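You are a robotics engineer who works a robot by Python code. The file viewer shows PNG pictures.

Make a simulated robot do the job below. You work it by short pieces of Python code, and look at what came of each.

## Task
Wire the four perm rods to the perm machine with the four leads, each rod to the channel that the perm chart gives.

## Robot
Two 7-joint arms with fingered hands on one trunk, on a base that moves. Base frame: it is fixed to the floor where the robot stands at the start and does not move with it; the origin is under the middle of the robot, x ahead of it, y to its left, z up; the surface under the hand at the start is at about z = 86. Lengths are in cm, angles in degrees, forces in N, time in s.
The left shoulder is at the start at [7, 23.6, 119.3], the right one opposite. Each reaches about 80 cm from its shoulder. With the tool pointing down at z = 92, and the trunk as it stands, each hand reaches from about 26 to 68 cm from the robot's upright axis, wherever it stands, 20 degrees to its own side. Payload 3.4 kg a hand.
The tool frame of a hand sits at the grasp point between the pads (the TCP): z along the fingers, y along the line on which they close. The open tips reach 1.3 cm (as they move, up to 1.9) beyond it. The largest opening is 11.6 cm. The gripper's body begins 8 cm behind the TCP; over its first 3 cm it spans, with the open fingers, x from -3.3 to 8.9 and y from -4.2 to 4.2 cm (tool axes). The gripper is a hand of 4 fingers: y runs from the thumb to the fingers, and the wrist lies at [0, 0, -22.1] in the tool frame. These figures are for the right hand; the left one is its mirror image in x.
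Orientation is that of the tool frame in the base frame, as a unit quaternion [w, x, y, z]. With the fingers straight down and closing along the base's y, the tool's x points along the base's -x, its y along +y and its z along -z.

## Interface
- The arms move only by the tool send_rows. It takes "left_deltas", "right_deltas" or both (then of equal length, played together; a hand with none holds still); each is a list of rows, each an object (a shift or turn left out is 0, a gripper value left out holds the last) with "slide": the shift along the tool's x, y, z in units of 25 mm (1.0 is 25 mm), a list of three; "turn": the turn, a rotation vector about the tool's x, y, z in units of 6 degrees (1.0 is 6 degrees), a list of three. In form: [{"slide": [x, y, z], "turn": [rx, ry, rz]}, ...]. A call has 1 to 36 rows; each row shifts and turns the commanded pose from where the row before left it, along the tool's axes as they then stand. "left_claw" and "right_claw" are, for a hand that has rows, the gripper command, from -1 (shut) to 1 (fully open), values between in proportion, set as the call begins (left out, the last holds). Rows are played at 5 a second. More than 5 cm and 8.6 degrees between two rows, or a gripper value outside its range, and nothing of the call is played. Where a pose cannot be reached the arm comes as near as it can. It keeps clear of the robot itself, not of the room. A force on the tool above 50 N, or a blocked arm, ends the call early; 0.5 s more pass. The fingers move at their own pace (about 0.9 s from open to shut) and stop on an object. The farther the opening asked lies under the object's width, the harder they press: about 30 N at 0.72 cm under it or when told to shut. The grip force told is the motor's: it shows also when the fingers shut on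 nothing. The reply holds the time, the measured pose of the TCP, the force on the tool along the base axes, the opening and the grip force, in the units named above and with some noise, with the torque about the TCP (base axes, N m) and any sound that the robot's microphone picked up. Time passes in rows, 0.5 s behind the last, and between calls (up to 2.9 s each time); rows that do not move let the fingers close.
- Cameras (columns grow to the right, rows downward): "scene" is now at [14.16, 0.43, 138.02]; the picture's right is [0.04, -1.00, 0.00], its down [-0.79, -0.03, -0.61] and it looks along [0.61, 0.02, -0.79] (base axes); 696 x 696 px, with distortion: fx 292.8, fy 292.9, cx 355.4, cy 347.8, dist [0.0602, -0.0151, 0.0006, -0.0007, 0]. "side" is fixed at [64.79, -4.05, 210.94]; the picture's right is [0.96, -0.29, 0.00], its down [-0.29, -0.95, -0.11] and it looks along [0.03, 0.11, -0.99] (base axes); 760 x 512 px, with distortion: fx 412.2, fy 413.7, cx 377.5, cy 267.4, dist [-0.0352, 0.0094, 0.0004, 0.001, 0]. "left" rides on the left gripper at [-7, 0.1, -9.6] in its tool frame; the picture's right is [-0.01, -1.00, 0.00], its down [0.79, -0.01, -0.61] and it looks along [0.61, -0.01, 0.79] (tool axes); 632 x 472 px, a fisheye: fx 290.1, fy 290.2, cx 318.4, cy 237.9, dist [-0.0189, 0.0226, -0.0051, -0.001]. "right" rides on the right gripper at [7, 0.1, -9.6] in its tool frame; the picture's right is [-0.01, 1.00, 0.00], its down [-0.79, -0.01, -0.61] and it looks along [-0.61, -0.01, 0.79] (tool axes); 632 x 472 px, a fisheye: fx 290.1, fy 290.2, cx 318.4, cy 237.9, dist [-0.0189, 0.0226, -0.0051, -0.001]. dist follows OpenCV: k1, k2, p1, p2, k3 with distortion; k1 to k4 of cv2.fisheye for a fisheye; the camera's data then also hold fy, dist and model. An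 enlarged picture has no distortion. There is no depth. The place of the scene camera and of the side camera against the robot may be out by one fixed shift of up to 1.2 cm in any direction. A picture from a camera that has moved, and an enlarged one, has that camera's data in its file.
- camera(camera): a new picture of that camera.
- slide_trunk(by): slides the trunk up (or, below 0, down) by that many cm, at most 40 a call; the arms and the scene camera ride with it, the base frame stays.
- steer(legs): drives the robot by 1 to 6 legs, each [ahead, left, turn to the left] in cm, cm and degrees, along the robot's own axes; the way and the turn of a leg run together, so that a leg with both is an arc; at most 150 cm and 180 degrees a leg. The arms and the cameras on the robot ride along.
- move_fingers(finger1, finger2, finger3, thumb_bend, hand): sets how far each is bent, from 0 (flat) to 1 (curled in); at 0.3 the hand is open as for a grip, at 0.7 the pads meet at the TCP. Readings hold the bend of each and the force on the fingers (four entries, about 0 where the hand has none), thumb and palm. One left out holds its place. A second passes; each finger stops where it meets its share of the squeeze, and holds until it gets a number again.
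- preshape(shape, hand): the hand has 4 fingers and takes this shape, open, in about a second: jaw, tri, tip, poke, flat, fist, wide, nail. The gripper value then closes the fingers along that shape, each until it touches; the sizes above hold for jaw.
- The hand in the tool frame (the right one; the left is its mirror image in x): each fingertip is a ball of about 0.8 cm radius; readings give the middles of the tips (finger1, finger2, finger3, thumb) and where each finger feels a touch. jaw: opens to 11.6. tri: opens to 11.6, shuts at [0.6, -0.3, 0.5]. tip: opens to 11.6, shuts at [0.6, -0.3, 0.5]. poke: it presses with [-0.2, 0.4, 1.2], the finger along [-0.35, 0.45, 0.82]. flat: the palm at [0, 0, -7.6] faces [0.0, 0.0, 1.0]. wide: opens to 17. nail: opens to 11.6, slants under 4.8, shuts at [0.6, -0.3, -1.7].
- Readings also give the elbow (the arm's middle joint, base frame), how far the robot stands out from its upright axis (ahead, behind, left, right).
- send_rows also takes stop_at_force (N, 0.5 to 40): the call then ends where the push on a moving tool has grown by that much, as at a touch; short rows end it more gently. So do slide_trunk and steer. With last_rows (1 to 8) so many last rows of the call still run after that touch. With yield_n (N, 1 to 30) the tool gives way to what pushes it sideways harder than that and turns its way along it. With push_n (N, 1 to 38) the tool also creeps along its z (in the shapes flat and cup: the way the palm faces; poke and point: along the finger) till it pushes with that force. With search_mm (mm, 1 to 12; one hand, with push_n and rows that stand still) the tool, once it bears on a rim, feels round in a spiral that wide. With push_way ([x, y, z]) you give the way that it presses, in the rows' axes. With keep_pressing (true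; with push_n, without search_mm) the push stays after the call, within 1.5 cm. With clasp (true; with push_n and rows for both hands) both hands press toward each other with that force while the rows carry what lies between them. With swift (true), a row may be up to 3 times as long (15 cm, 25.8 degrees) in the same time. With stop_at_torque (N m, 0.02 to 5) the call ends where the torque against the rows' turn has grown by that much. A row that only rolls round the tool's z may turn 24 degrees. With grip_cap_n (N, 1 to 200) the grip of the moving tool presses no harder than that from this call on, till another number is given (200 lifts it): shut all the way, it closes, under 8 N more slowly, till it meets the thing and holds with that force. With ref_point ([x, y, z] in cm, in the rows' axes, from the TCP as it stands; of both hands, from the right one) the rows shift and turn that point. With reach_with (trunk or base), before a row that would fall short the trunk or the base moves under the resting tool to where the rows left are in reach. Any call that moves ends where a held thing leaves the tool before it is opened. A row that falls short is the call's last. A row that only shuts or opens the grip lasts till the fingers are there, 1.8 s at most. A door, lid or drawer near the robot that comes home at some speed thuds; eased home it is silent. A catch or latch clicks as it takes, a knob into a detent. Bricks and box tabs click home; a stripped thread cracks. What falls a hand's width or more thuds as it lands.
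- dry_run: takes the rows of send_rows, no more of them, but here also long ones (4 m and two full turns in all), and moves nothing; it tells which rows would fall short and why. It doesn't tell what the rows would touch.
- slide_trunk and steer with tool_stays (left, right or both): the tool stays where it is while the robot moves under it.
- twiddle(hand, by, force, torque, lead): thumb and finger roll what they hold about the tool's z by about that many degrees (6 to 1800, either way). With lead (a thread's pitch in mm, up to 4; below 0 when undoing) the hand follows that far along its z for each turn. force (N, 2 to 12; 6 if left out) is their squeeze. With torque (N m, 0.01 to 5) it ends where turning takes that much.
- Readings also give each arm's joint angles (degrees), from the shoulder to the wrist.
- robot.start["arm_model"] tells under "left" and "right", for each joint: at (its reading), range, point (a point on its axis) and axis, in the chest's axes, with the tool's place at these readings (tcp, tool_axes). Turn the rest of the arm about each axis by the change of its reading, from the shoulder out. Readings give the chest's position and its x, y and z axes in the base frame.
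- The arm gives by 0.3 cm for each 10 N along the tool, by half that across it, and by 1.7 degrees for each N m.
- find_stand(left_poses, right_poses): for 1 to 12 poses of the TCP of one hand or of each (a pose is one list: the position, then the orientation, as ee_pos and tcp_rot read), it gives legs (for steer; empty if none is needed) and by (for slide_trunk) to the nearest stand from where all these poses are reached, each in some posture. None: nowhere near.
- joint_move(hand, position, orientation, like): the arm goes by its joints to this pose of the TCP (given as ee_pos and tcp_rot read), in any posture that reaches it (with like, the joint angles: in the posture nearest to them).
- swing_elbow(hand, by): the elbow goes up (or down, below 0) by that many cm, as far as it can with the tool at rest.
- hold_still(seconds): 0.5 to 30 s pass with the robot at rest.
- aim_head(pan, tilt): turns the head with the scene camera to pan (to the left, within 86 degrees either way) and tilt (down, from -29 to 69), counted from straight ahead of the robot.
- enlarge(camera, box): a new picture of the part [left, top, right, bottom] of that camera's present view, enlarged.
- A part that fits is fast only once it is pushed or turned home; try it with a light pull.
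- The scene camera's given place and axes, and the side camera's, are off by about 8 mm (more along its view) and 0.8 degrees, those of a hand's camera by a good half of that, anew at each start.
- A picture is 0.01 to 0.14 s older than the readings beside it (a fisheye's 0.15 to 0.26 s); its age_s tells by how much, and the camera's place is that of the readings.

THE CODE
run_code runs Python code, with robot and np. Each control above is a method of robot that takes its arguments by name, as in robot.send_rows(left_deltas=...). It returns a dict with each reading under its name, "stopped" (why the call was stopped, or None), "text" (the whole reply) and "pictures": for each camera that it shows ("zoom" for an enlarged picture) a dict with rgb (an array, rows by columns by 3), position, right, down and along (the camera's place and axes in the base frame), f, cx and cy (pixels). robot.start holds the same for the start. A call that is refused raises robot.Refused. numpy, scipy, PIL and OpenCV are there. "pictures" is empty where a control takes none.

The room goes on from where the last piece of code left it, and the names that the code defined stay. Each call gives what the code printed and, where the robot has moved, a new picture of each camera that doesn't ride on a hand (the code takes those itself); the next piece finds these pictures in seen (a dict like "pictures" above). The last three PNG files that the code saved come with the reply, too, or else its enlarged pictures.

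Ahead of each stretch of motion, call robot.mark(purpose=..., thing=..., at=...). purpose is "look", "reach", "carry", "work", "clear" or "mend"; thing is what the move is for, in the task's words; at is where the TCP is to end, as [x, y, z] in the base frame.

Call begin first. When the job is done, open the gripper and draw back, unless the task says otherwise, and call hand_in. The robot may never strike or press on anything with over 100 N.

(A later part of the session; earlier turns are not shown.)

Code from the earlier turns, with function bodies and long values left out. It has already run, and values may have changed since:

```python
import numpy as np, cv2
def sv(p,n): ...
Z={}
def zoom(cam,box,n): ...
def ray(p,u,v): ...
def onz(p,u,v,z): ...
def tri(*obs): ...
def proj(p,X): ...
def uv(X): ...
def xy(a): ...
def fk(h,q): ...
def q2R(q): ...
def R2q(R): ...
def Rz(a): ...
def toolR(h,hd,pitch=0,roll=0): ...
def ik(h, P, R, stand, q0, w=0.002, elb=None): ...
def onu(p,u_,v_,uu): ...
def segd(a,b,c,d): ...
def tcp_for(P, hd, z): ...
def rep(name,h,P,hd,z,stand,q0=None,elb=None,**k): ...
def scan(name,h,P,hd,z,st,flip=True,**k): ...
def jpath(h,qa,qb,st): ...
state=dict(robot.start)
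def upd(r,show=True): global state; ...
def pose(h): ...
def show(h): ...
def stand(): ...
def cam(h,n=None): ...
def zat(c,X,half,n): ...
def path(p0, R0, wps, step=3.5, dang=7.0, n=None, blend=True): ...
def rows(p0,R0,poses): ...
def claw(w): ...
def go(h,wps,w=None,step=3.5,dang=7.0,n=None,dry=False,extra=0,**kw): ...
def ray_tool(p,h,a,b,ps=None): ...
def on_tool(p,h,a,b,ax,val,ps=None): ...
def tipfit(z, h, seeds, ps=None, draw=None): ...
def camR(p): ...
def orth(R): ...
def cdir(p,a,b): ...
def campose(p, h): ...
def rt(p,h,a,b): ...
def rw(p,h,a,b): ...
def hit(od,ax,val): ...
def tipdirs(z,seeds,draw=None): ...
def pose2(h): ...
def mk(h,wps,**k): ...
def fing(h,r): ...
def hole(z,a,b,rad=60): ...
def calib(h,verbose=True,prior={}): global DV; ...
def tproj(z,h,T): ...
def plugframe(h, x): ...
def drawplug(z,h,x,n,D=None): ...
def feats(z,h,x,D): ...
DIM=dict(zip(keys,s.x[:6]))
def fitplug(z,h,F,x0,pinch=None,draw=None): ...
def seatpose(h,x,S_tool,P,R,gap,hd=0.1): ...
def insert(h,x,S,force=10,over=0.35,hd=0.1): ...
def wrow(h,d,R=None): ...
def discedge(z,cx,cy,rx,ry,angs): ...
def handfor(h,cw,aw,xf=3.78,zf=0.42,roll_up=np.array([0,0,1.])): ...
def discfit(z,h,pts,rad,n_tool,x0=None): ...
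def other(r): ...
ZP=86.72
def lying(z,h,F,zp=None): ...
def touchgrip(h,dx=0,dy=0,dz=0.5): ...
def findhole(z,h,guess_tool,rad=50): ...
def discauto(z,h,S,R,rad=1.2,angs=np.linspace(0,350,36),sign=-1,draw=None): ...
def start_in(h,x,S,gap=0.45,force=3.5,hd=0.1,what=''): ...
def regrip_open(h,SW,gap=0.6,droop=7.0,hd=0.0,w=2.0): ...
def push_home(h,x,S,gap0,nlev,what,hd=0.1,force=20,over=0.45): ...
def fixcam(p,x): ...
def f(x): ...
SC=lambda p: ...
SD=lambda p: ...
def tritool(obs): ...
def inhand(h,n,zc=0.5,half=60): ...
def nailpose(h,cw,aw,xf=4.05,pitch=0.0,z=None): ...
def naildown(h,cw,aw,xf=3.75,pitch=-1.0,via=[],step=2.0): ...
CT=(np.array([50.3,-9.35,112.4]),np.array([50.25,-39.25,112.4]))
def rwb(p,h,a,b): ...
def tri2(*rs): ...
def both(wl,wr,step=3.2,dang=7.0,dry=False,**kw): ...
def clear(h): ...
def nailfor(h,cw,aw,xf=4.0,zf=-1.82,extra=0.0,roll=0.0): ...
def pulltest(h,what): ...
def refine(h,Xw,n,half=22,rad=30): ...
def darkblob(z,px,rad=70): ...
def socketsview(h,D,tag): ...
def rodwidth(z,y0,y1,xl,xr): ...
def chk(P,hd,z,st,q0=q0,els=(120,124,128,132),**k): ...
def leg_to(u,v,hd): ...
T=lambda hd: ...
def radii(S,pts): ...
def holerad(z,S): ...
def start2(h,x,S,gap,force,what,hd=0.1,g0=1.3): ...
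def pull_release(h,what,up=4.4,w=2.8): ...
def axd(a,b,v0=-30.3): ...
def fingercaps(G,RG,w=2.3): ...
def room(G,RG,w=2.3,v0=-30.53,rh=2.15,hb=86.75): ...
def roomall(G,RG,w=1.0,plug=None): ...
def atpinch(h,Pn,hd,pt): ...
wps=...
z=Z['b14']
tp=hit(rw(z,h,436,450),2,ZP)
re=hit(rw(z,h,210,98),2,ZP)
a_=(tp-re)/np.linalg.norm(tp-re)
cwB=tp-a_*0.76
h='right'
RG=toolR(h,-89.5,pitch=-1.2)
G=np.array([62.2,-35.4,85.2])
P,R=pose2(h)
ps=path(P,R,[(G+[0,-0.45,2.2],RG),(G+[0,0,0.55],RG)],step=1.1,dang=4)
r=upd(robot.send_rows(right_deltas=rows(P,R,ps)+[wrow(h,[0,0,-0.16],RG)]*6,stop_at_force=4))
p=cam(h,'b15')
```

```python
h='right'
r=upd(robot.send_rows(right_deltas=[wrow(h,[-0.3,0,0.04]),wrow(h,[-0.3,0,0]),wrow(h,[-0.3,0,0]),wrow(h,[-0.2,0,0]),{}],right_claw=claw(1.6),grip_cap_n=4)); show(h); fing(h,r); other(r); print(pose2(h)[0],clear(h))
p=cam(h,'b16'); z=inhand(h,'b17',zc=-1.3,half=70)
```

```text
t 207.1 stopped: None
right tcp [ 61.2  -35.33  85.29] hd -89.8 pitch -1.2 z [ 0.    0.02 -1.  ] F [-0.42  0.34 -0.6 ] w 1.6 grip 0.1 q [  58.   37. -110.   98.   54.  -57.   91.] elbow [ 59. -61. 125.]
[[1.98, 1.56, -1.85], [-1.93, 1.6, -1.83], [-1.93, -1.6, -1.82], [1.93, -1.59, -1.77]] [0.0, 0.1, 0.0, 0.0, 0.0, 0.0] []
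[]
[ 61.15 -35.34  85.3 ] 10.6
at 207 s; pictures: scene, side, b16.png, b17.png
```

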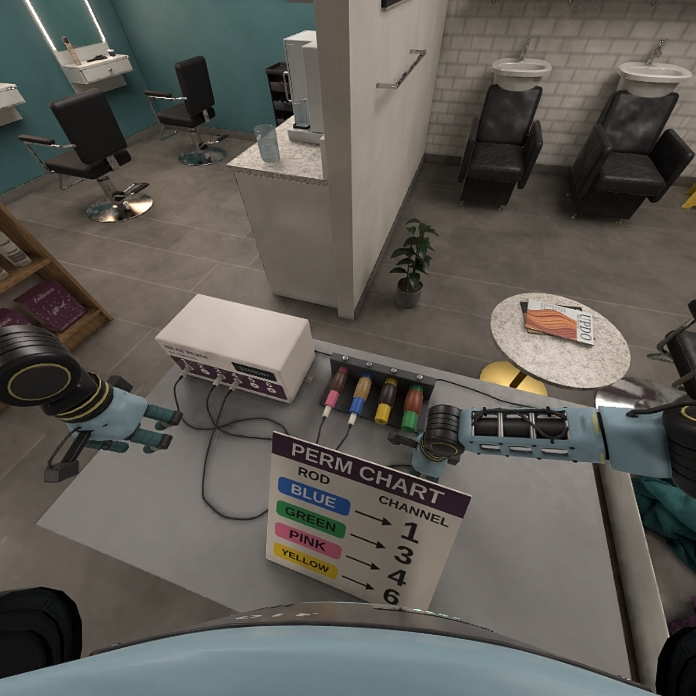

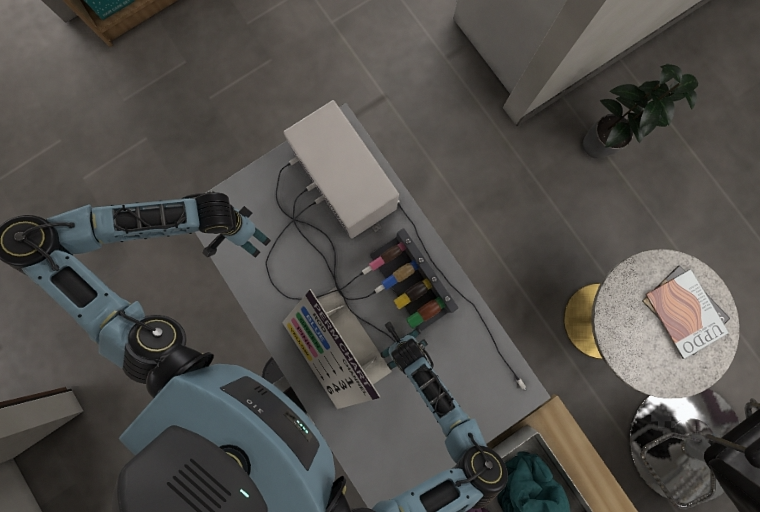

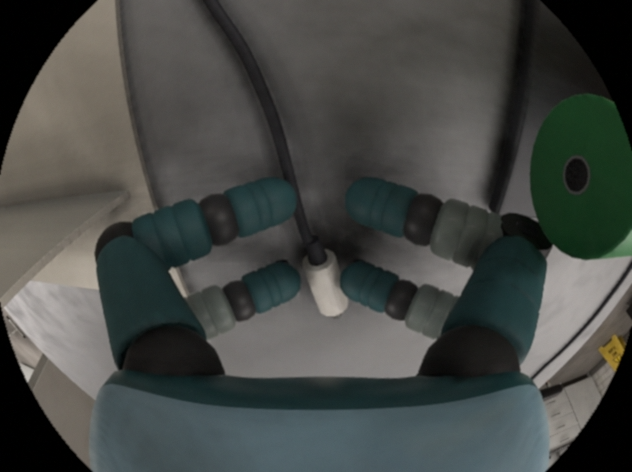

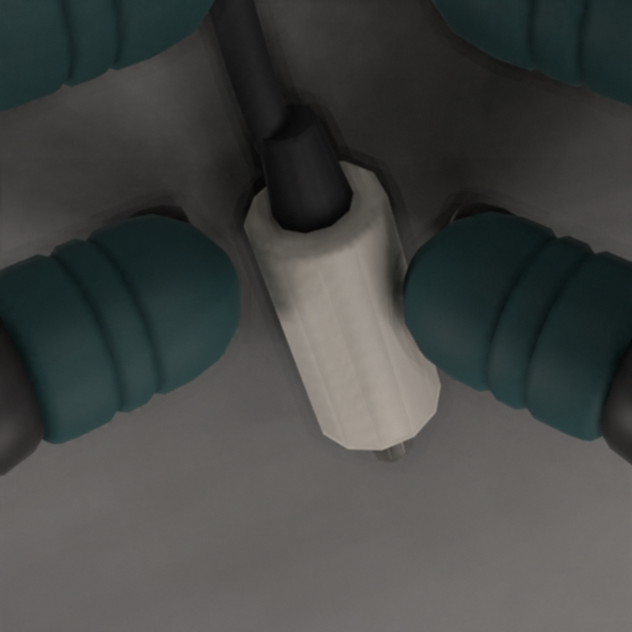

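```python
h='right'
z=Z['b17']; P,R=z['ps']
xx=fitplug(z,h,dict(kb=232,kl=267,kr=354,bl=244,fb=451,fr=441,pb=462,px=392),[-3.5,0.5,-1.4,12,0],draw='b18.png')
c,aa,l,up=plugframe(h,xx); print(P+R@c,R@aa)
```

```text
plug [-3.53  0.59 -1.58 13.92  0.82] sd [0.08 0.01 0.06 0.28 0.57] rms 1.6 pin tip [-4.46  0.82 -1.6 ]
[ 61.75 -38.9   86.81] [ 0.24 -0.97 -0.01]
at 207 s; pictures: b18.png
```

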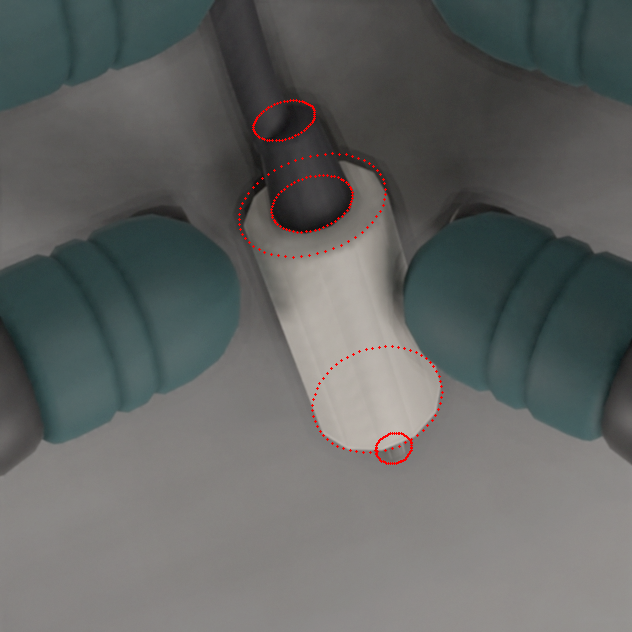

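```python
h='right'
P,R=pose2(h); G,RG=atpinch(h,(60.6,-37.35,87.0),-85,-1.2); G[2]=P[2]; print(G,roomall(G,RG,w=1.6))
ps=path(P,R,[(G,RG)],n=3)
r=upd(robot.send_rows(right_deltas=rows(P,R,ps)+[wrow(h,[0,0,-0.12],RG)]*4,stop_at_force=4)); show(h); fing(h,r); other(r); print(pose2(h)[0],clear(h))
z=inhand(h,'b19',zc=-1.3,half=70)
```

```text
[ 60.43 -35.42  85.3 ] {'rod': 0.01, 'base': 2.38}
t 209.2 stopped: stopped in row 7 (right hand): the force on the tool changed by as much as was asked; the commanded pose now lies on the row's line, as far along as the tool got
right tcp [ 60.29 -35.37  85.21] hd -85.0 pitch -1.0 z [-0.    0.02 -1.  ] F [ 0.1  -0.03  2.  ] w 1.59 grip 0.1 q [  58.   37. -111.   98.   53.  -57.   88.] elbow [ 59. -61. 125.]
[[1.78, 1.59, -1.71], [-1.93, 1.6, -1.83], [-1.93, -1.6, -1.82], [1.96, -1.63, -1.74]] [0.0, 0.9, 1.1, 0.1, 0.1, 0.0] ['right_touch: [-, [-2.28, 1.32, -0.96], [-2.31, -1.21, -0.88], -]']
["stopped in row 7 (right hand): the force on the tool changed by as much as was asked; the commanded pose now lies on the row's line, as far along as the tool got"]
[ 60.33 -35.42  85.18] 10.0
at 209 s; pictures: scene, side, b19.png
```

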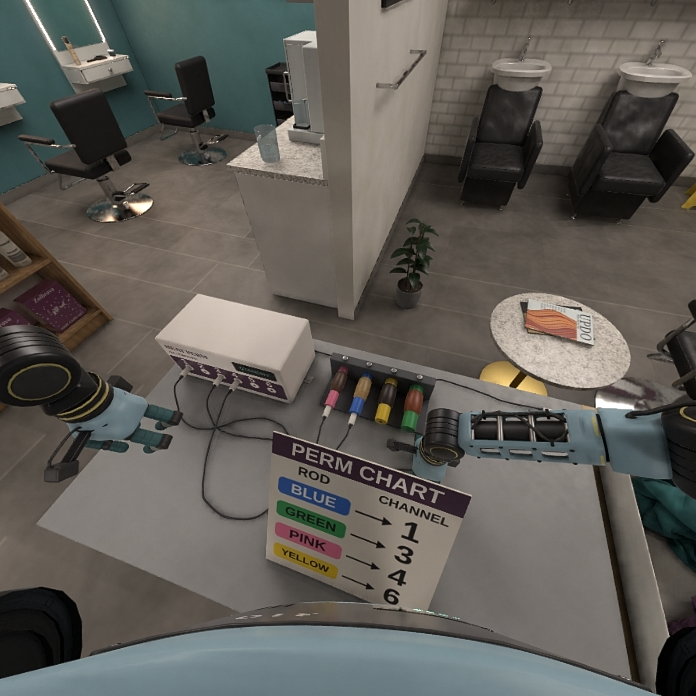

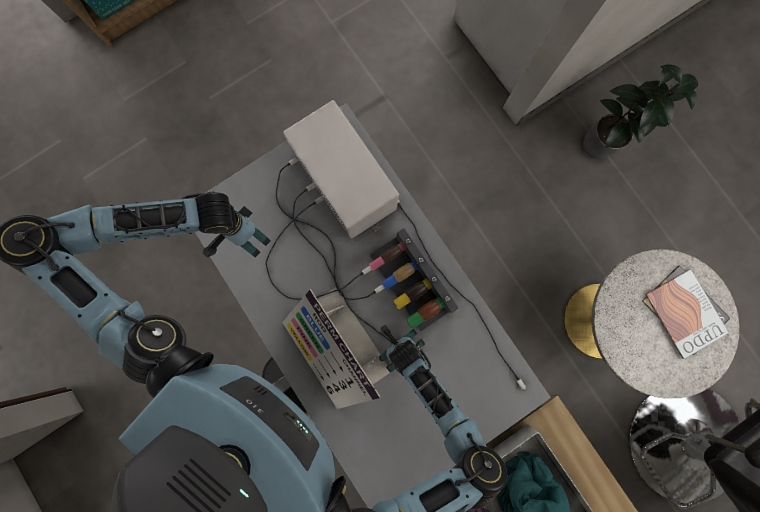

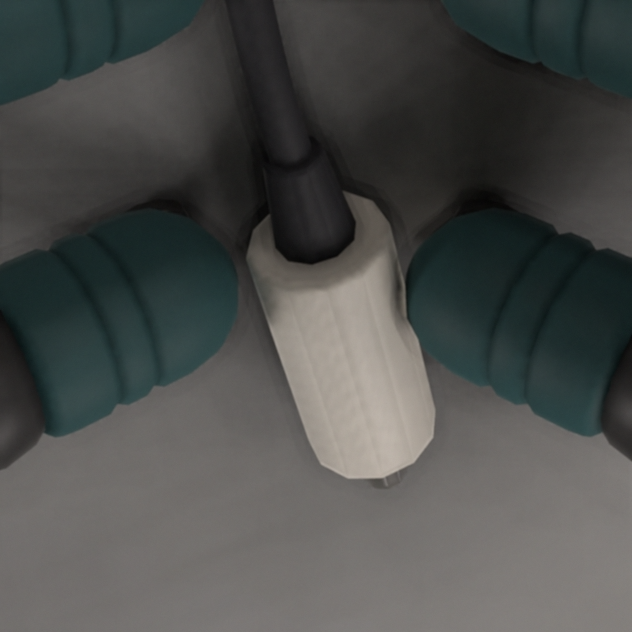

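```python
h='right'
z=Z['b19']; P,R=z['ps']
xx=fitplug(z,h,dict(kb=263,kl=271,kr=356,bl=247,br=394,fb=479,fr=436,pb=489,px=386),[-3.9,0.5,-1.4,11,0])
c,aa,l,up=plugframe(h,xx); cw=P+R@c; aw=R@aa; print(cw,aw,np.degrees(np.arctan2(aw[1],aw[0])))
def fingercaps(G,RG,w=2.3):
    C=[]; ky=5.85+0.19*min(w,3.4)
    for sx in (1.9,-1.9):
        for sy in (1,-1):
            tip=np.array([sx,sy*(w/2+0.8),-1.75]); kn=np.array([sx,sy*ky,-4.7]); b=np.array([sx,sy*2.9,-9.0]); mid=tip+(kn-tip)*0.42
            C+=[(G+RG@tip,G+RG@mid,0.85),(G+RG@mid,G+RG@kn,1.0),(G+RG@kn,G+RG@kn*1.0001,1.2),(G+RG@kn,G+RG@b,1.1)]
    return C
print('now',roomall(P,R,w=1.6))
for hd in (-82,-79,-76):
    G,RG=atpinch(h,cw-aw*1.65-[0.08,0,0],hd,-1.2); G[2]=85.25; print(hd,G,roomall(G,RG,w=1.6),roomall(G,RG,w=0.6))
```

```text
plug [-3.77  0.54 -1.75 12.14  0.7 ] sd [0.07 0.01 0.05 0.22 0.46] rms 1.55 pin tip [-4.71  0.75 -1.76]
[ 61.21 -39.15  86.87] [ 0.29 -0.96 -0.  ] -72.85838501116548
now {'rod': 0.11, 'base': 2.51}
-82 [ 60.37 -35.66  85.25] {'rod': 0.09, 'base': 2.64} {'rod': 0.16, 'base': 2.74}
-79 [ 60.28 -35.68  85.25] {'rod': -0.1, 'base': 2.78} {'rod': -0.05, 'base': 2.89}
-76 [ 60.18 -35.7   85.25] {'rod': -0.28, 'base': 2.78} {'rod': -0.17, 'base': 2.89}
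at 209 s; pictures: none, as the robot has not moved
```

```python
h='right'
P,R=pose2(h); G,RG=atpinch(h,cw-aw*1.65-[0.05,0,0],-81,-1.2); G[2]=P[2]+0.03
r=upd(robot.send_rows(right_deltas=rows(P,R,path(P,R,[(G,RG)],n=2)),stop_at_force=5)); show(h); fing(h,r); other(r)
r=upd(robot.send_rows(right_deltas=[wrow(h,[0,0,-0.25]),{},{},{}],right_claw=-1,grip_cap_n=8)); show(h); fing(h,r); other(r); print(pose2(h)[0])
z=inhand(h,'b20',zc=-1.3,half=70)
```

```text
t 210.1 stopped: None
right tcp [ 60.38 -35.62  85.36] hd -81.0 pitch -1.2 z [ 0.    0.02 -1.  ] F [-0.66 -0.11  1.6 ] w 1.55 grip 0.0 q [  59.   37. -111.   99.   53.  -56.   84.] elbow [ 59. -61. 125.]
[[1.78, 1.59, -1.71], [-1.93, 1.55, -1.74], [-1.92, -1.55, -1.77], [1.96, -1.63, -1.74]] [0.0, 0.7, 1.7, 0.1, 0.0, 0.1] ['right_touch: [-, [-2.35, 1.31, -0.8], [-2.31, -1.38, -0.81], -]']
[]
t 211.4 stopped: None
right tcp [ 60.53 -35.48  85.09] hd -80.8 pitch -1.3 z [ 0.    0.02 -1.  ] F [-0.35  0.21  5.2 ] w 0.16 grip 8.4 q [  58.   37. -111.   99.   53.  -56.   84.] elbow [ 59. -61. 125.]
[[1.91, 0.79, -1.72], [-1.84, 1.32, -1.77], [-1.9, -1.24, -1.81], [1.86, -0.6, -1.7]] [3.1, 7.0, 6.9, 0.0, 0.0, 0.0] ['right_touch: [[1.54, 0.28, -1.12], [-1.94, 0.7, -1.65], [-1.91, -0.74, -1.59], -]']
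[]
[ 60.54 -35.63  85.07]
at 211 s; pictures: scene, side, b20.png
```

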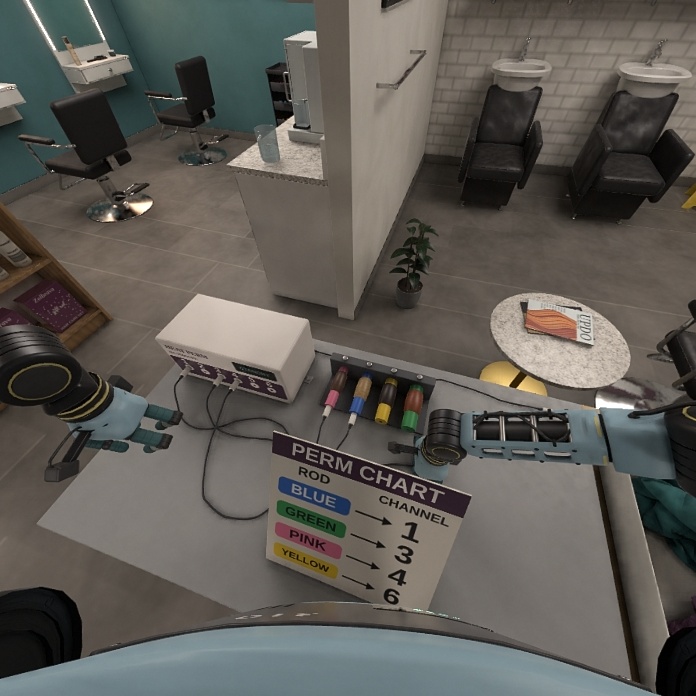

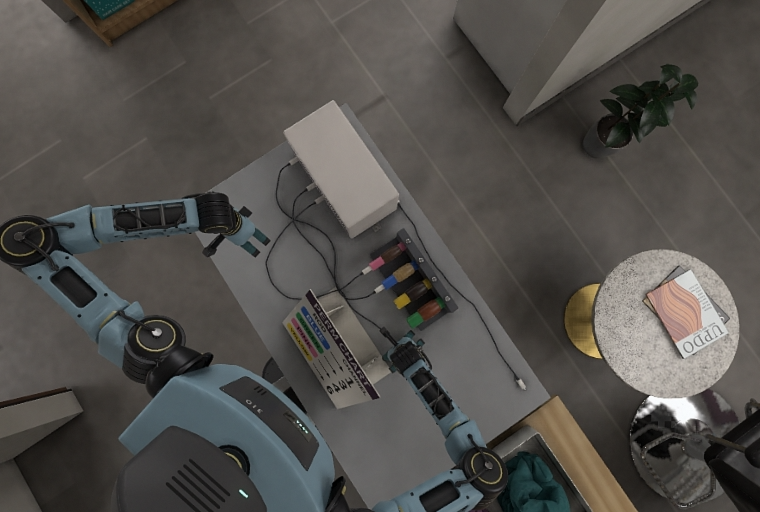

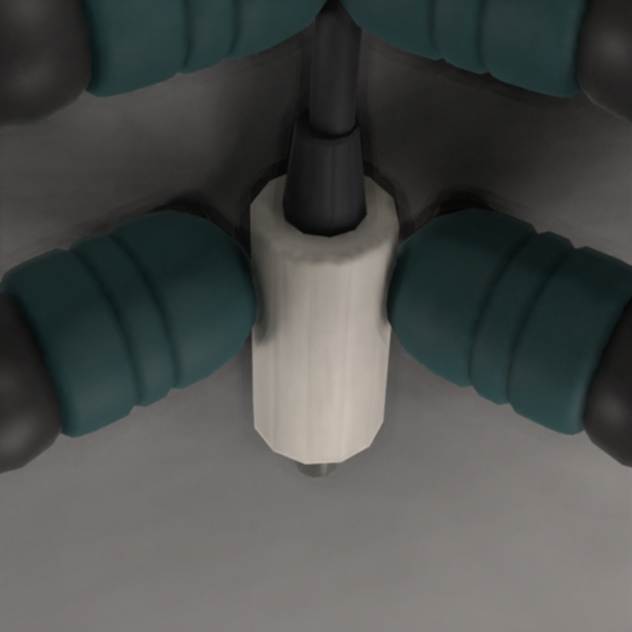

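```python
h='right'
P,R=pose2(h); T=lambda hd:toolR(h,hd,pitch=-1.2)
ps=path(P,R,[(P+[-0.2,-0.5,1.8],T(-86))],n=2)
ps+=path(ps[-1][0],ps[-1][1],[(np.array([60.1,-35.9,89.6]),T(-84)),(np.array([60.1,-34.8,91.0]),T(-68)),(np.array([60.2,-32.2,91.0]),T(-25)),(np.array([60.7,-30.4,90.0]),T(0.8))],step=2.2,dang=7.8)
print([roomall(p_,R_,w=0.6,plug=[-3.7,0,-1.6,0,1])['rod'] for p_,R_ in ps],len(ps))
robot.mark(purpose='carry',thing='lead B plug to the green rod',at=xy(ps[-1][0]).tolist())
r=upd(robot.send_rows(right_deltas=rows(P,R,ps)+[{},{},{}])); show(h); fing(h,r); other(r); print(pose2(h)[0],clear(h))
z=inhand(h,'b21',zc=-1.6,half=75)
```

```text
[0.23, 0.65, 0.71, 1.06, 1.16, 1.38, 1.75, 1.8, 1.38, 1.22, 1.35, 1.61, 1.87, 1.09, 0.78, 0.66, 0.61] 17
t 215.6 stopped: None
right tcp [ 60.67 -30.48  89.8 ] hd 0.6 pitch -1.8 z [-0.03 -0.   -1.  ] F [-0.68 -0.52 -0.5 ] w 0.11 grip 7.6 q [  73.   27. -119.   99.   67.  -58.    7.] elbow [ 63. -56. 129.]
[[1.96, 0.59, -1.68], [-1.84, 1.32, -1.77], [-1.91, -1.24, -1.86], [1.86, -0.6, -1.7]] [0.0, 5.8, 5.6, 0.1, 0.0, 0.0] ['right_touch: [-, [-1.83, 0.65, -1.68], [-1.9, -0.66, -1.65], -]']
[]
[ 60.78 -30.43  89.83] 11.0
at 216 s; pictures: scene, side, b21.png
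```

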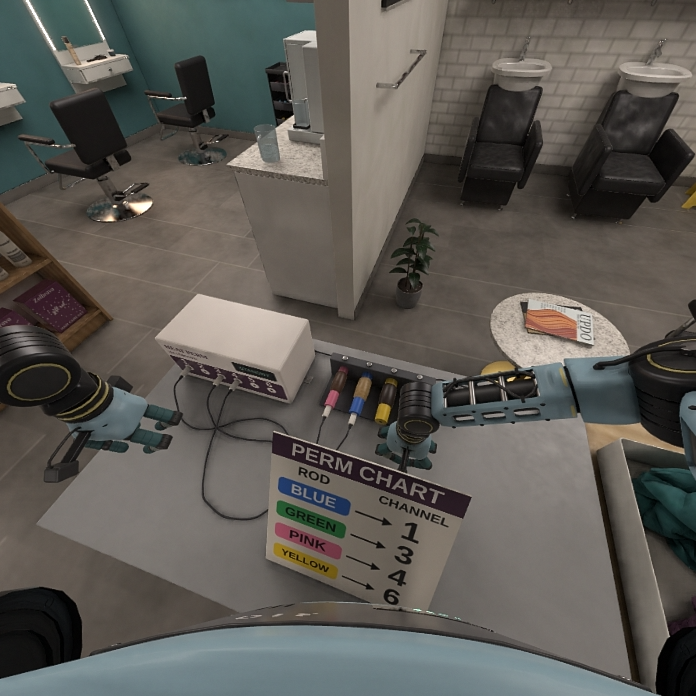

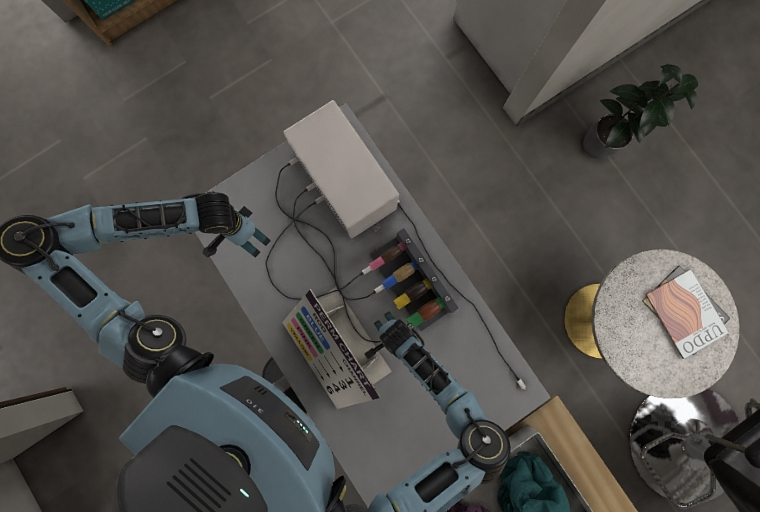

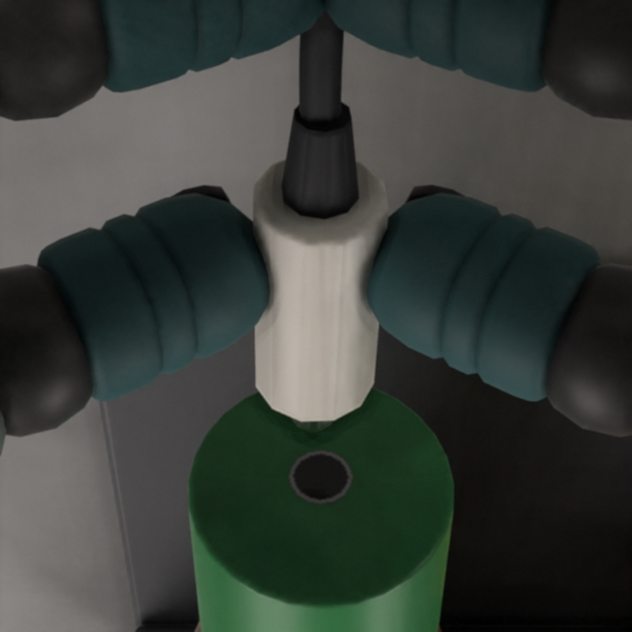

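```python
h='right'
z=Z['b21']; P,R=z['ps']
F=dict(eb=131,el=293,er=352,kb=217,kl=282,kr=359,bl=253,br=388,fb=422,fl=255,fr=376,pb=431,px=313)
xB=fitplug(z,h,F,[-3.7,0,-1.6,0,0])
ring=[(289,477),(352,477),(320,450),(320,503)]
for ax,val in [(0,66.0),(0,66.2),(2,91.47)]:
    X=hit(rw(z,h,320.5,477),ax,val); S0=R.T@(X-P); print(X,S0,radii(S0,ring),radii(S0,[(189,492),(454,492)]))
c,aa,l,up=plugframe(h,xB); print('pin tip world',P+R@(c+aa*DIM['pin']),'axis',R@aa, 'pinch-line z',(c-aa*(c[0]+1.9)/aa[0]))
```

```text
plug [-3.7   0.   -1.52 -1.21  0.6 ] sd [0.06 0.01 0.05 0.15 0.47] rms 0.55 pin tip [-4.67 -0.02 -1.53]
[ 66.   -30.3   91.59] [-5.16  0.06 -1.93] [0.38 0.38 0.39 0.36] [1.58 1.6 ]
[ 66.2  -30.3   91.45] [-5.36  0.06 -1.79] [0.39 0.39 0.4  0.37] [1.61 1.63]
[ 66.17 -30.3   91.47] [-5.33  0.06 -1.81] [0.39 0.39 0.4  0.36] [1.6  1.63]
pin tip world [ 65.5  -30.39  91.22] axis [ 1.   -0.01 -0.02] pinch-line z [-1.9   0.04 -1.51]
at 216 s; pictures: none, as the robot has not moved
```

```python
h='right'
Z['b15']['ps']=(np.array([62.15,-35.43,85.17]),toolR(h,-89.9,pitch=-1.1))
rays=[rw(Z['b13'],h,441,86),rw(Z['b15'],h,551.5,166.5),rw(Z['b21'],h,320.5,477)]
A=sum(np.eye(3)-np.outer(d,d) for o,d in rays); b=sum((np.eye(3)-np.outer(d,d))@o for o,d in rays); X=np.linalg.solve(A,b); print(X,[np.linalg.norm(np.cross(X-o,d)).round(2) for o,d in rays])
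z=Z['b21']; P,R=z['ps']; Sw=hit(rw(z,h,320.5,477),0,np.clip((X[0]+66.05)/2,66.0,66.2)); S=R.T@(Sw-P); print(Sw,S)
r=start2(h,xB,S,0.65,2.5,'lead B plug into the green rod',g0=1.25)
z=inhand(h,'b22',zc=-1.6,half=75)
zz=zoom('right',[295,295,347,347],'b23')
```

```text
[ 66.26 -30.34  91.37] [np.float64(0.06), np.float64(0.04), np.float64(0.05)]
[ 66.15 -30.3   91.48] [-5.32  0.06 -1.82]
t 220.2 stopped: None
right tcp [ 61.64 -30.43  90.06] hd 1.4 pitch -0.2 z [-0.   -0.01 -1.  ] F [-1.46  0.03  0.7 ] w 0.11 grip 7.9 q [  73.   26. -119.   98.   66.  -58.    7.] elbow [ 62. -56. 129.]
[[1.96, 0.59, -1.68], [-1.84, 1.32, -1.77], [-1.91, -1.24, -1.86], [1.86, -0.6, -1.7]] [0.0, 6.0, 5.6, 0.1, 0.0, 0.0] ['right_touch: [-, [-1.88, 0.62, -1.68], [-1.89, -0.69, -1.63], -]']
[]
aim [ 61.78 -30.4   89.99] now [ 61.65 -30.47  89.96]
at 221 s; pictures: scene, side, b22.png, b23.png
```

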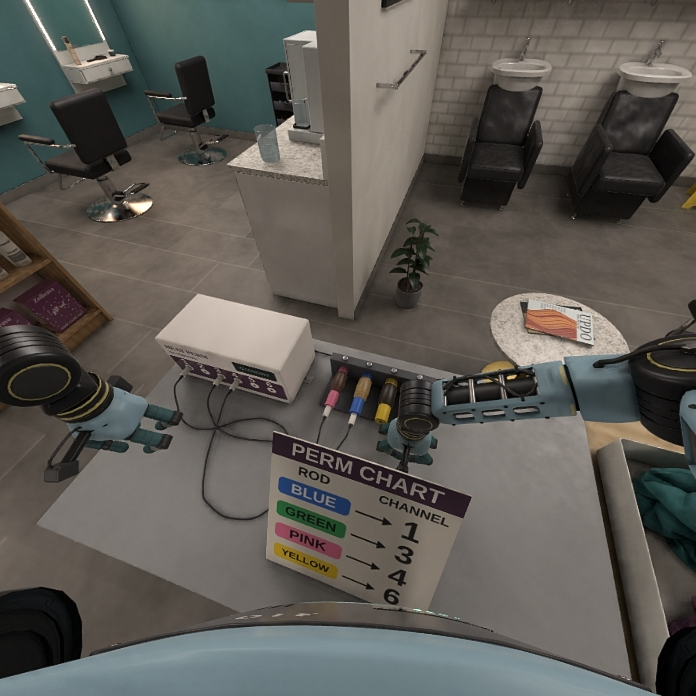

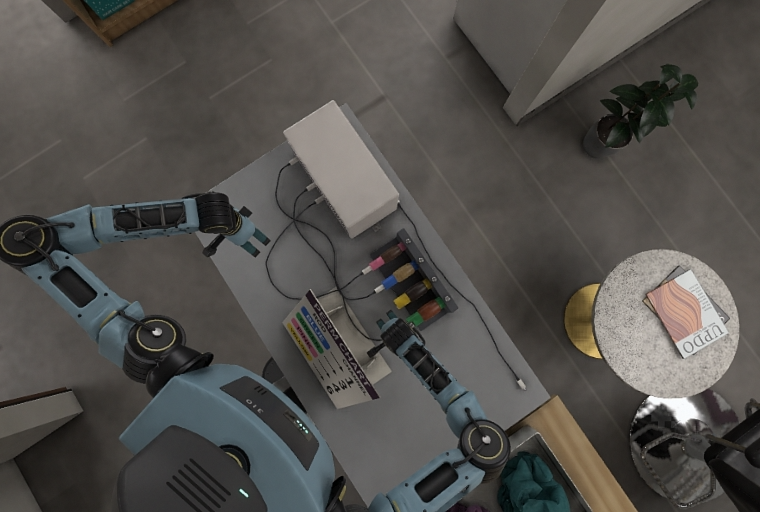

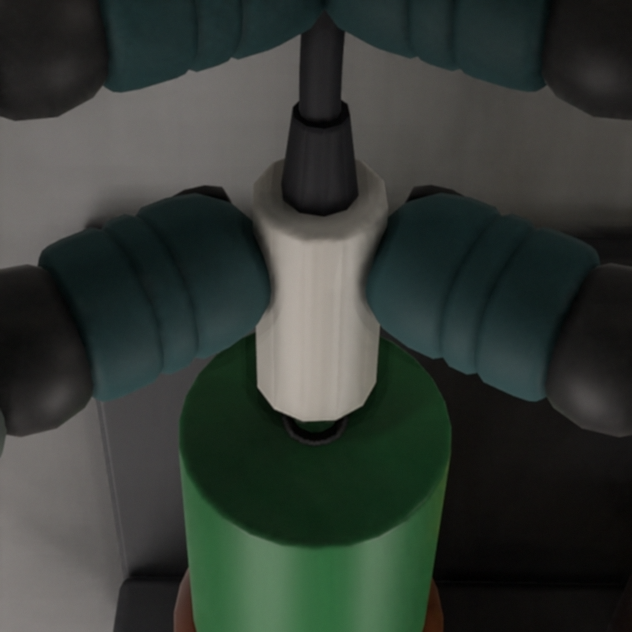

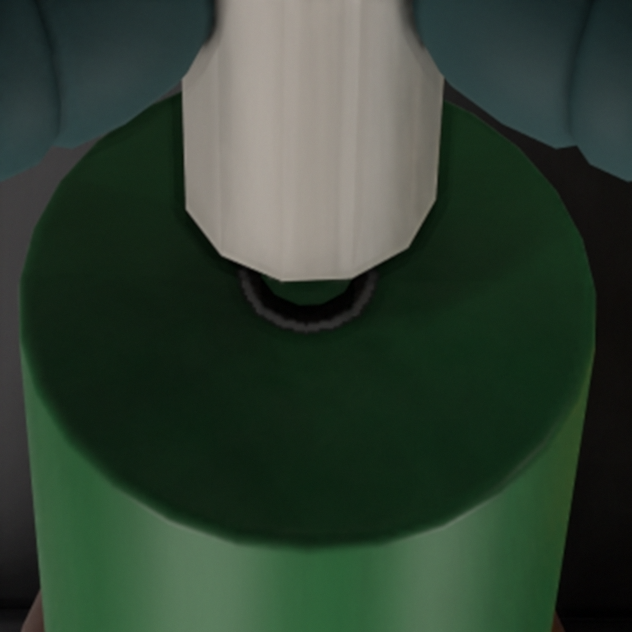

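```python
h='right'
robot.mark(purpose='work',thing='lead B plug into the green rod',at=xy([62.45,-30.45,89.96]).tolist())
r=upd(robot.send_rows(right_deltas=[wrow(h,[0.18,0,0])]*2,stop_at_force=3.5)); show(h); fing(h,r); other(r)
if state['right_finger forces'][1]>3:
    r=upd(robot.send_rows(right_deltas=[{},{}]+[wrow(h,[0.26,0,0])]*4,right_claw=-1,grip_cap_n=200,stop_at_force=20)); show(h); fing(h,r); other(r)
z=inhand(h,'b24',zc=-1.6,half=75)
```

```text
t 221.5 stopped: None
right tcp [ 61.69 -30.26  89.98] hd 1.4 pitch -0.2 z [-0.   -0.01 -1.  ] F [-5.23 -0.7   0.6 ] w 0.11 grip 8.0 q [  73.   26. -119.   98.   67.  -58.    6.] elbow [ 63. -56. 130.]
[[1.96, 0.59, -1.68], [-1.84, 1.32, -1.77], [-1.91, -1.24, -1.86], [1.86, -0.6, -1.7]] [0.0, 5.7, 6.0, 0.1, 0.1, 0.0] ['right_touch: [-, [-1.79, 0.68, -1.67], [-1.93, -0.73, -1.58], -]']
[]
t 223.2 stopped: None
right tcp [ 62.55 -30.28  90.07] hd 1.5 pitch -0.2 z [-0.   -0.01 -1.  ] F [-10.97  -0.31   0.1 ] w 0.02 grip 30.0 q [  73.   26. -119.   96.   68.  -58.    4.] elbow [ 63. -56. 130.]
[[1.91, 0.63, -1.8], [-1.81, 1.1, -1.95], [-1.91, -1.14, -1.91], [1.94, -0.48, -1.79]] [0.0, 23.5, 24.5, 0.0, 0.0, 0.0] ['right_touch: [-, [-1.78, 0.59, -1.77], [-1.98, -0.79, -1.76], -]']
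['heard: snap']
at 223 s; pictures: scene, side, b24.png
```

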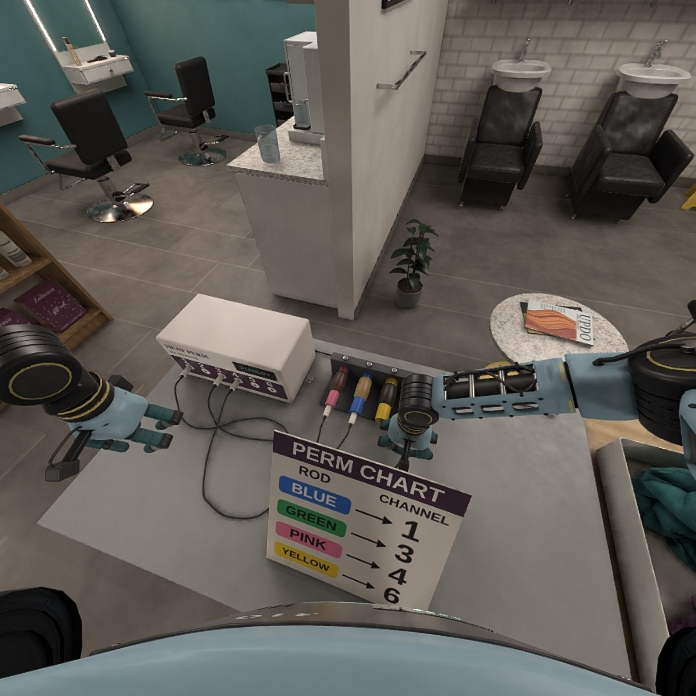

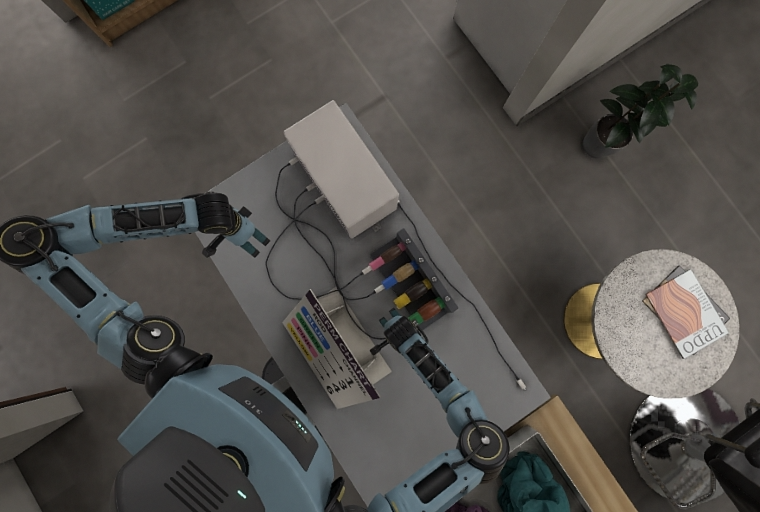

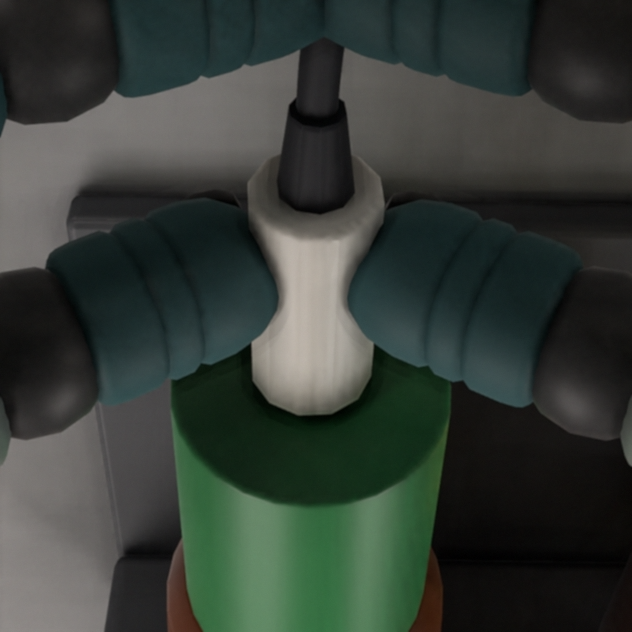

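```python
ok=pull_release('right','lead B plug in the green rod',w=2.4)
p=cam('right','d0')
zs=zoom('side',[380,180,560,410],'s6')
zs=zoom('side',[490,350,550,410],'s7')
```

```text
t 224.0 stopped: None
right tcp [ 62.53 -30.31  90.05] hd 1.4 pitch -0.3 z [-0.01 -0.01 -1.  ] F [ 4.06  0.64 -1.4 ] w 0.02 grip 30.5 q [  73.   26. -119.   97.   67.  -58.    5.] elbow [ 63. -56. 129.]
[]
t 225.7 stopped: None
right tcp [ 62.4  -30.37  94.31] hd 1.4 pitch -0.2 z [-0.   -0.01 -1.  ] F [-0.78 -1.54 -0.6 ] w 2.39 grip 0.1 q [  78.   30. -116.  104.   70.  -62.    6.] elbow [ 63. -57. 132.]
[]
at 226 s; pictures: scene, side, d0.png, s6.png, s7.png
```

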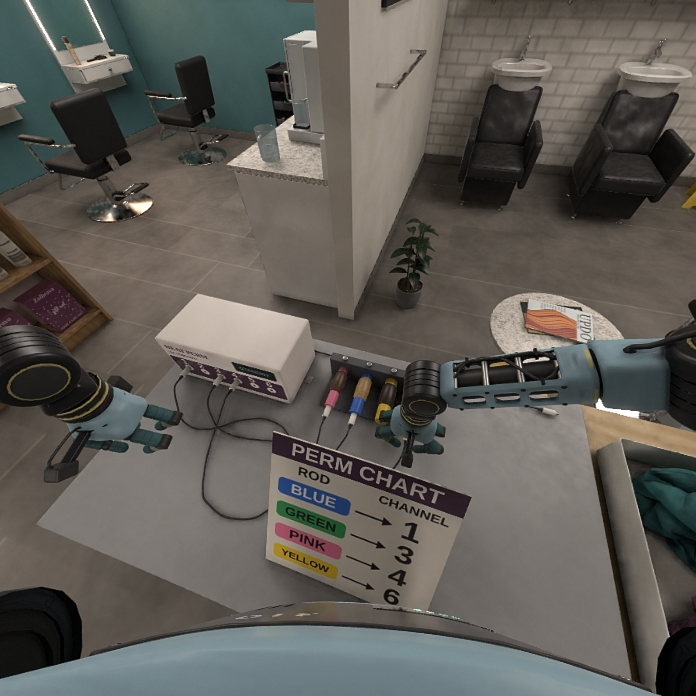

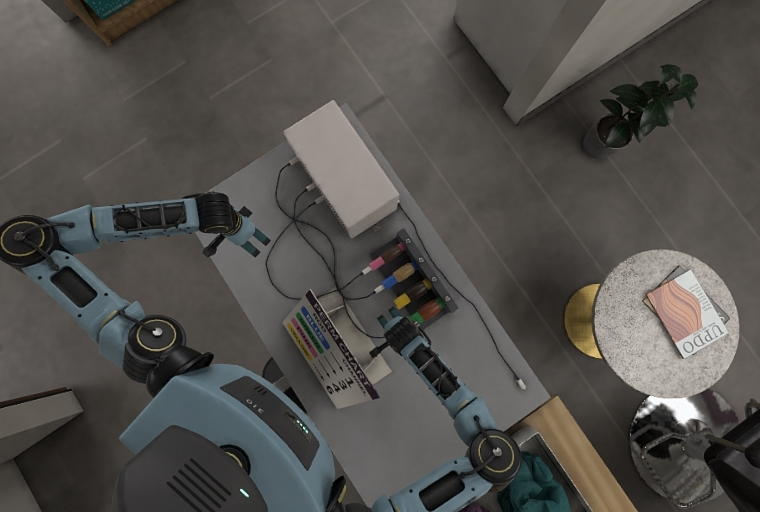

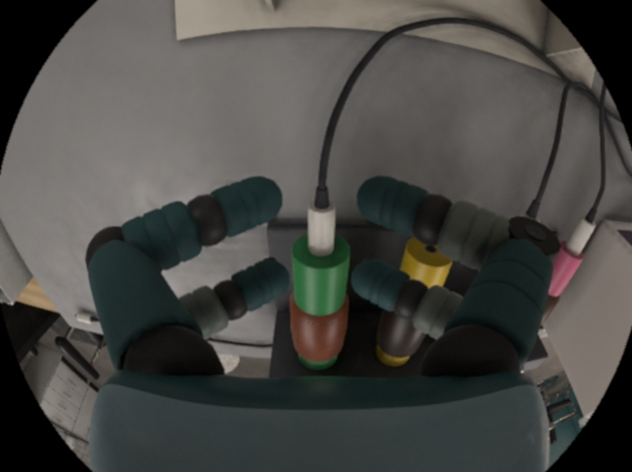

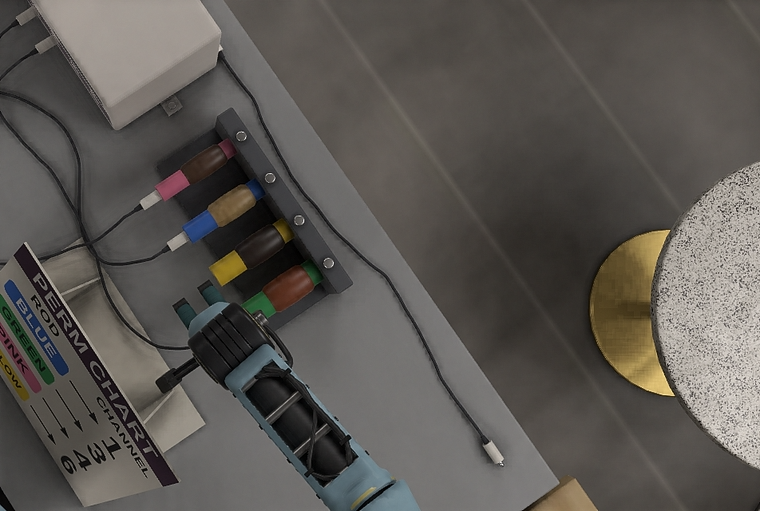

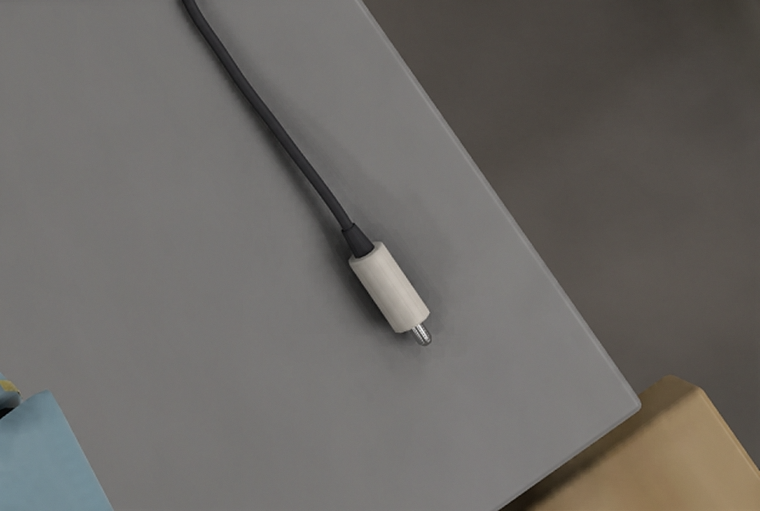

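```python
h='right'
z=SD(Z['s7']); fD=uv(onz(z,414,324,ZP)); rD=uv(onz(z,366,250,ZP)); print(fD,rD,np.degrees(np.arctan2(*(fD-rD)[1::-1])))
print('table corner',uv(onz(z,641,406,86)))
z=SD(Z['s6']); pts=[(221,52),(240,79),(255,100),(266,133),(290,172),(315,207),(345,240),(386,274),(412,318),(436,368),(462,407),(481,433)]
W=np.array([uv(onz(z,a,b,86.25)) for a,b in pts]); print(W.round(1),np.linalg.norm(np.diff(W,axis=0),axis=1).sum())
print('plate',uv(onz(z,353,282,94.5)),uv(onz(z,336,294,94.5)),uv(onz(z,232,108,94.5)))
q0=np.array(state['right_joint angles'])
def ikp(G,RG,st,q0,el=None):
    q1,e,pts=ik('right',G,RG,st,q0,elb=el); c=min(segd(pts[3],pts[5],*CT),segd(pts[1],pts[3],*CT)); return q1,f'e{e:.1f} q{np.round(q1).astype(int).tolist()} elbow{np.round(pts[3]).astype(int).tolist()} chart {c:.1f}'
G,RG=atpinch(h,(84.4,-61.7,86.9),-92,-1.2)
for st in [stand(),(23.9,-31,15.4,132),(25,-38,10,138),(25,-38,10,134)]:
    print(np.round(st,1)); print('  pick',ikp(G,RG,st,q0)[1])
    for Pn,hd,pt in [((58,-60,138),-30,35),((55,-60,138),0,45),((60,-62,140),-60,50),((52,-60,132),-90,0),((56,-62,138),-90,45)]:
        print('  top',Pn,hd,pt,ikp(*atpinch(h,Pn,hd,pt),st,q0)[1])
    print('  yellow',ikp(*atpinch(h,(64.2,-23.8,91.5),0,-1),st,q0,125)[1])
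print([l for l in robot.start['text'].split('\n') if 'trunk' in l or 'chest' in l])
```

```text
[ 84.19 -64.54  86.72] [ 84.26 -61.58  86.72] -91.34969387116318
table corner [ 89.29 -71.38  86.  ]
[[ 84.3   1.7  86.2]
 [ 84.4  -2.9  86.2]
 [ 84.5  -6.5  86.2]
 [ 83.2 -11.2  86.2]
 [ 82.9 -17.5  86.2]
 [ 83.  -23.3  86.2]
 [ 83.9 -29.3  86.2]
 [ 85.9 -36.1  86.2]
 [ 85.4 -42.9  86.2]
 [ 84.3 -50.1  86.3]
 [ 84.2 -56.2  86.2]
 [ 84.4 -60.3  86.2]] 62.73151524710338
plate [ 80.14 -33.76  94.5 ] [ 77.5  -33.82  94.5 ] [79.82 -6.81 94.5 ]
[ 23.9 -31.2  15.3 138.1]
  pick e0.0 q[56, 36, -94, 28, 100, -54, 7] elbow[59, -60, 125] chart 24.7
  top (58, -60, 138) -30 35 e3.5 q[63, 106, -10, 144, 110, -115, -3] elbow[39, -79, 144] chart 31.8
  top (55, -60, 138) 0 45 e5.9 q[134, 120, -61, 144, 116, -115, -50] elbow[34, -79, 131] chart 31.8
  top (60, -62, 140) -60 50 e5.8 q[170, 50, -145, 144, 100, -115, 50] elbow[47, -70, 156] chart 31.8
  top (52, -60, 132) -90 0 e1.3 q[96, 110, -54, 144, 127, -115, 57] elbow[37, -80, 139] chart 31.8
  top (56, -62, 138) -90 45 e4.7 q[170, 46, -147, 141, 119, -115, 75] elbow[47, -69, 158] chart 31.8
  yellow e0.0 q[62, 17, -104, 85, 65, -67, 1] elbow[61, -51, 125] chart 12.2
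[ 23.9 -31.   15.4 132. ]
  pick e0.0 q[67, 49, -103, 52, 98, -57, 19] elbow[59, -65, 124] chart 24.8
  top (58, -60, 138) -30 35 e0.0 q[59, 111, 4, 143, 115, -115, -5] elbow[37, -78, 139] chart 27.0
  top (55, -60, 138) 0 45 e1.9 q[122, 112, -41, 144, 120, -115, -41] elbow[35, -79, 129] chart 27.0
  top (60, -62, 140) -60 50 e0.0 q[32, 137, 14, 140, 109, -107, 19] elbow[33, -72, 151] chart 27.0
  top (52, -60, 132) -90 0 e0.0 q[71, 113, -22, 138, 137, -115, 55] elbow[35, -79, 138] chart 27.0
  top (56, -62, 138) -90 45 e8.4 q[170, 37, -147, 133, 123, -115, 68] elbow[47, -65, 154] chart 27.0
  yellow e0.0 q[77, 19, -112, 95, 75, -66, 7] elbow[63, -51, 125] chart 12.4
[ 25 -38  10 138]
  pick e0.0 q[59, 22, -96, 26, 95, -56, 16] elbow[59, -64, 124] chart 28.2
  top (58, -60, 138) -30 35 e2.4 q[146, 66, -96, 144, 113, -115, 24] elbow[48, -82, 149] chart 36.1
  top (55, -60, 138) 0 45 e7.2 q[119, 81, -53, 144, 117, -115, -14] elbow[45, -85, 143] chart 36.1
  top (60, -62, 140) -60 50 e0.0 q[164, 46, -124, 142, 110, -115, 50] elbow[46, -77, 157] chart 36.1
  top (52, -60, 132) -90 0 e1.3 q[117, 81, -77, 144, 128, -109, 80] elbow[46, -85, 142] chart 36.1
  top (56, -62, 138) -90 45 e0.0 q[162, 40, -131, 134, 127, -115, 75] elbow[47, -74, 159] chart 36.1
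  yellow e0.0 q[63, -5, -107, 63, 72, -66, -4] elbow[58, -51, 125] chart 11.6
[ 25 -38  10 134]
  pick e0.0 q[65, 32, -101, 45, 93, -58, 26] elbow[60, -68, 123] chart 29.9
  top (58, -60, 138) -30 35 e0.0 q[158, 67, -99, 144, 116, -115, 20] elbow[45, -83, 146] chart 33.4
  top (55, -60, 138) 0 45 e4.5 q[137, 80, -63, 144, 120, -115, -13] elbow[44, -86, 140] chart 33.4
  top (60, -62, 140) -60 50 e0.9 q[170, 43, -125, 136, 112, -115, 43] elbow[44, -76, 155] chart 33.4
  top (52, -60, 132) -90 0 e0.0 q[128, 79, -79, 141, 135, -112, 82] elbow[46, -85, 139] chart 33.4
  top (56, -62, 138) -90 45 e1.0 q[170, 35, -134, 129, 131, -115, 67] elbow[44, -73, 157] chart 33.4
  yellow e0.0 q[73, -4, -112, 71, 80, -66, 0] elbow[60, -51, 125] chart 12.1
['trunk travel left (down, up): [-70.0, 24.0]', 'chest position: [0.23, 0.08, 119.34]', 'chest axes: [[1.0, 0.0, -0.0021], [0.0, 1.0, -0.0005], [0.0021, 0.0005, 1.0]]']
at 226 s; pictures: none, as the robot has not moved
```

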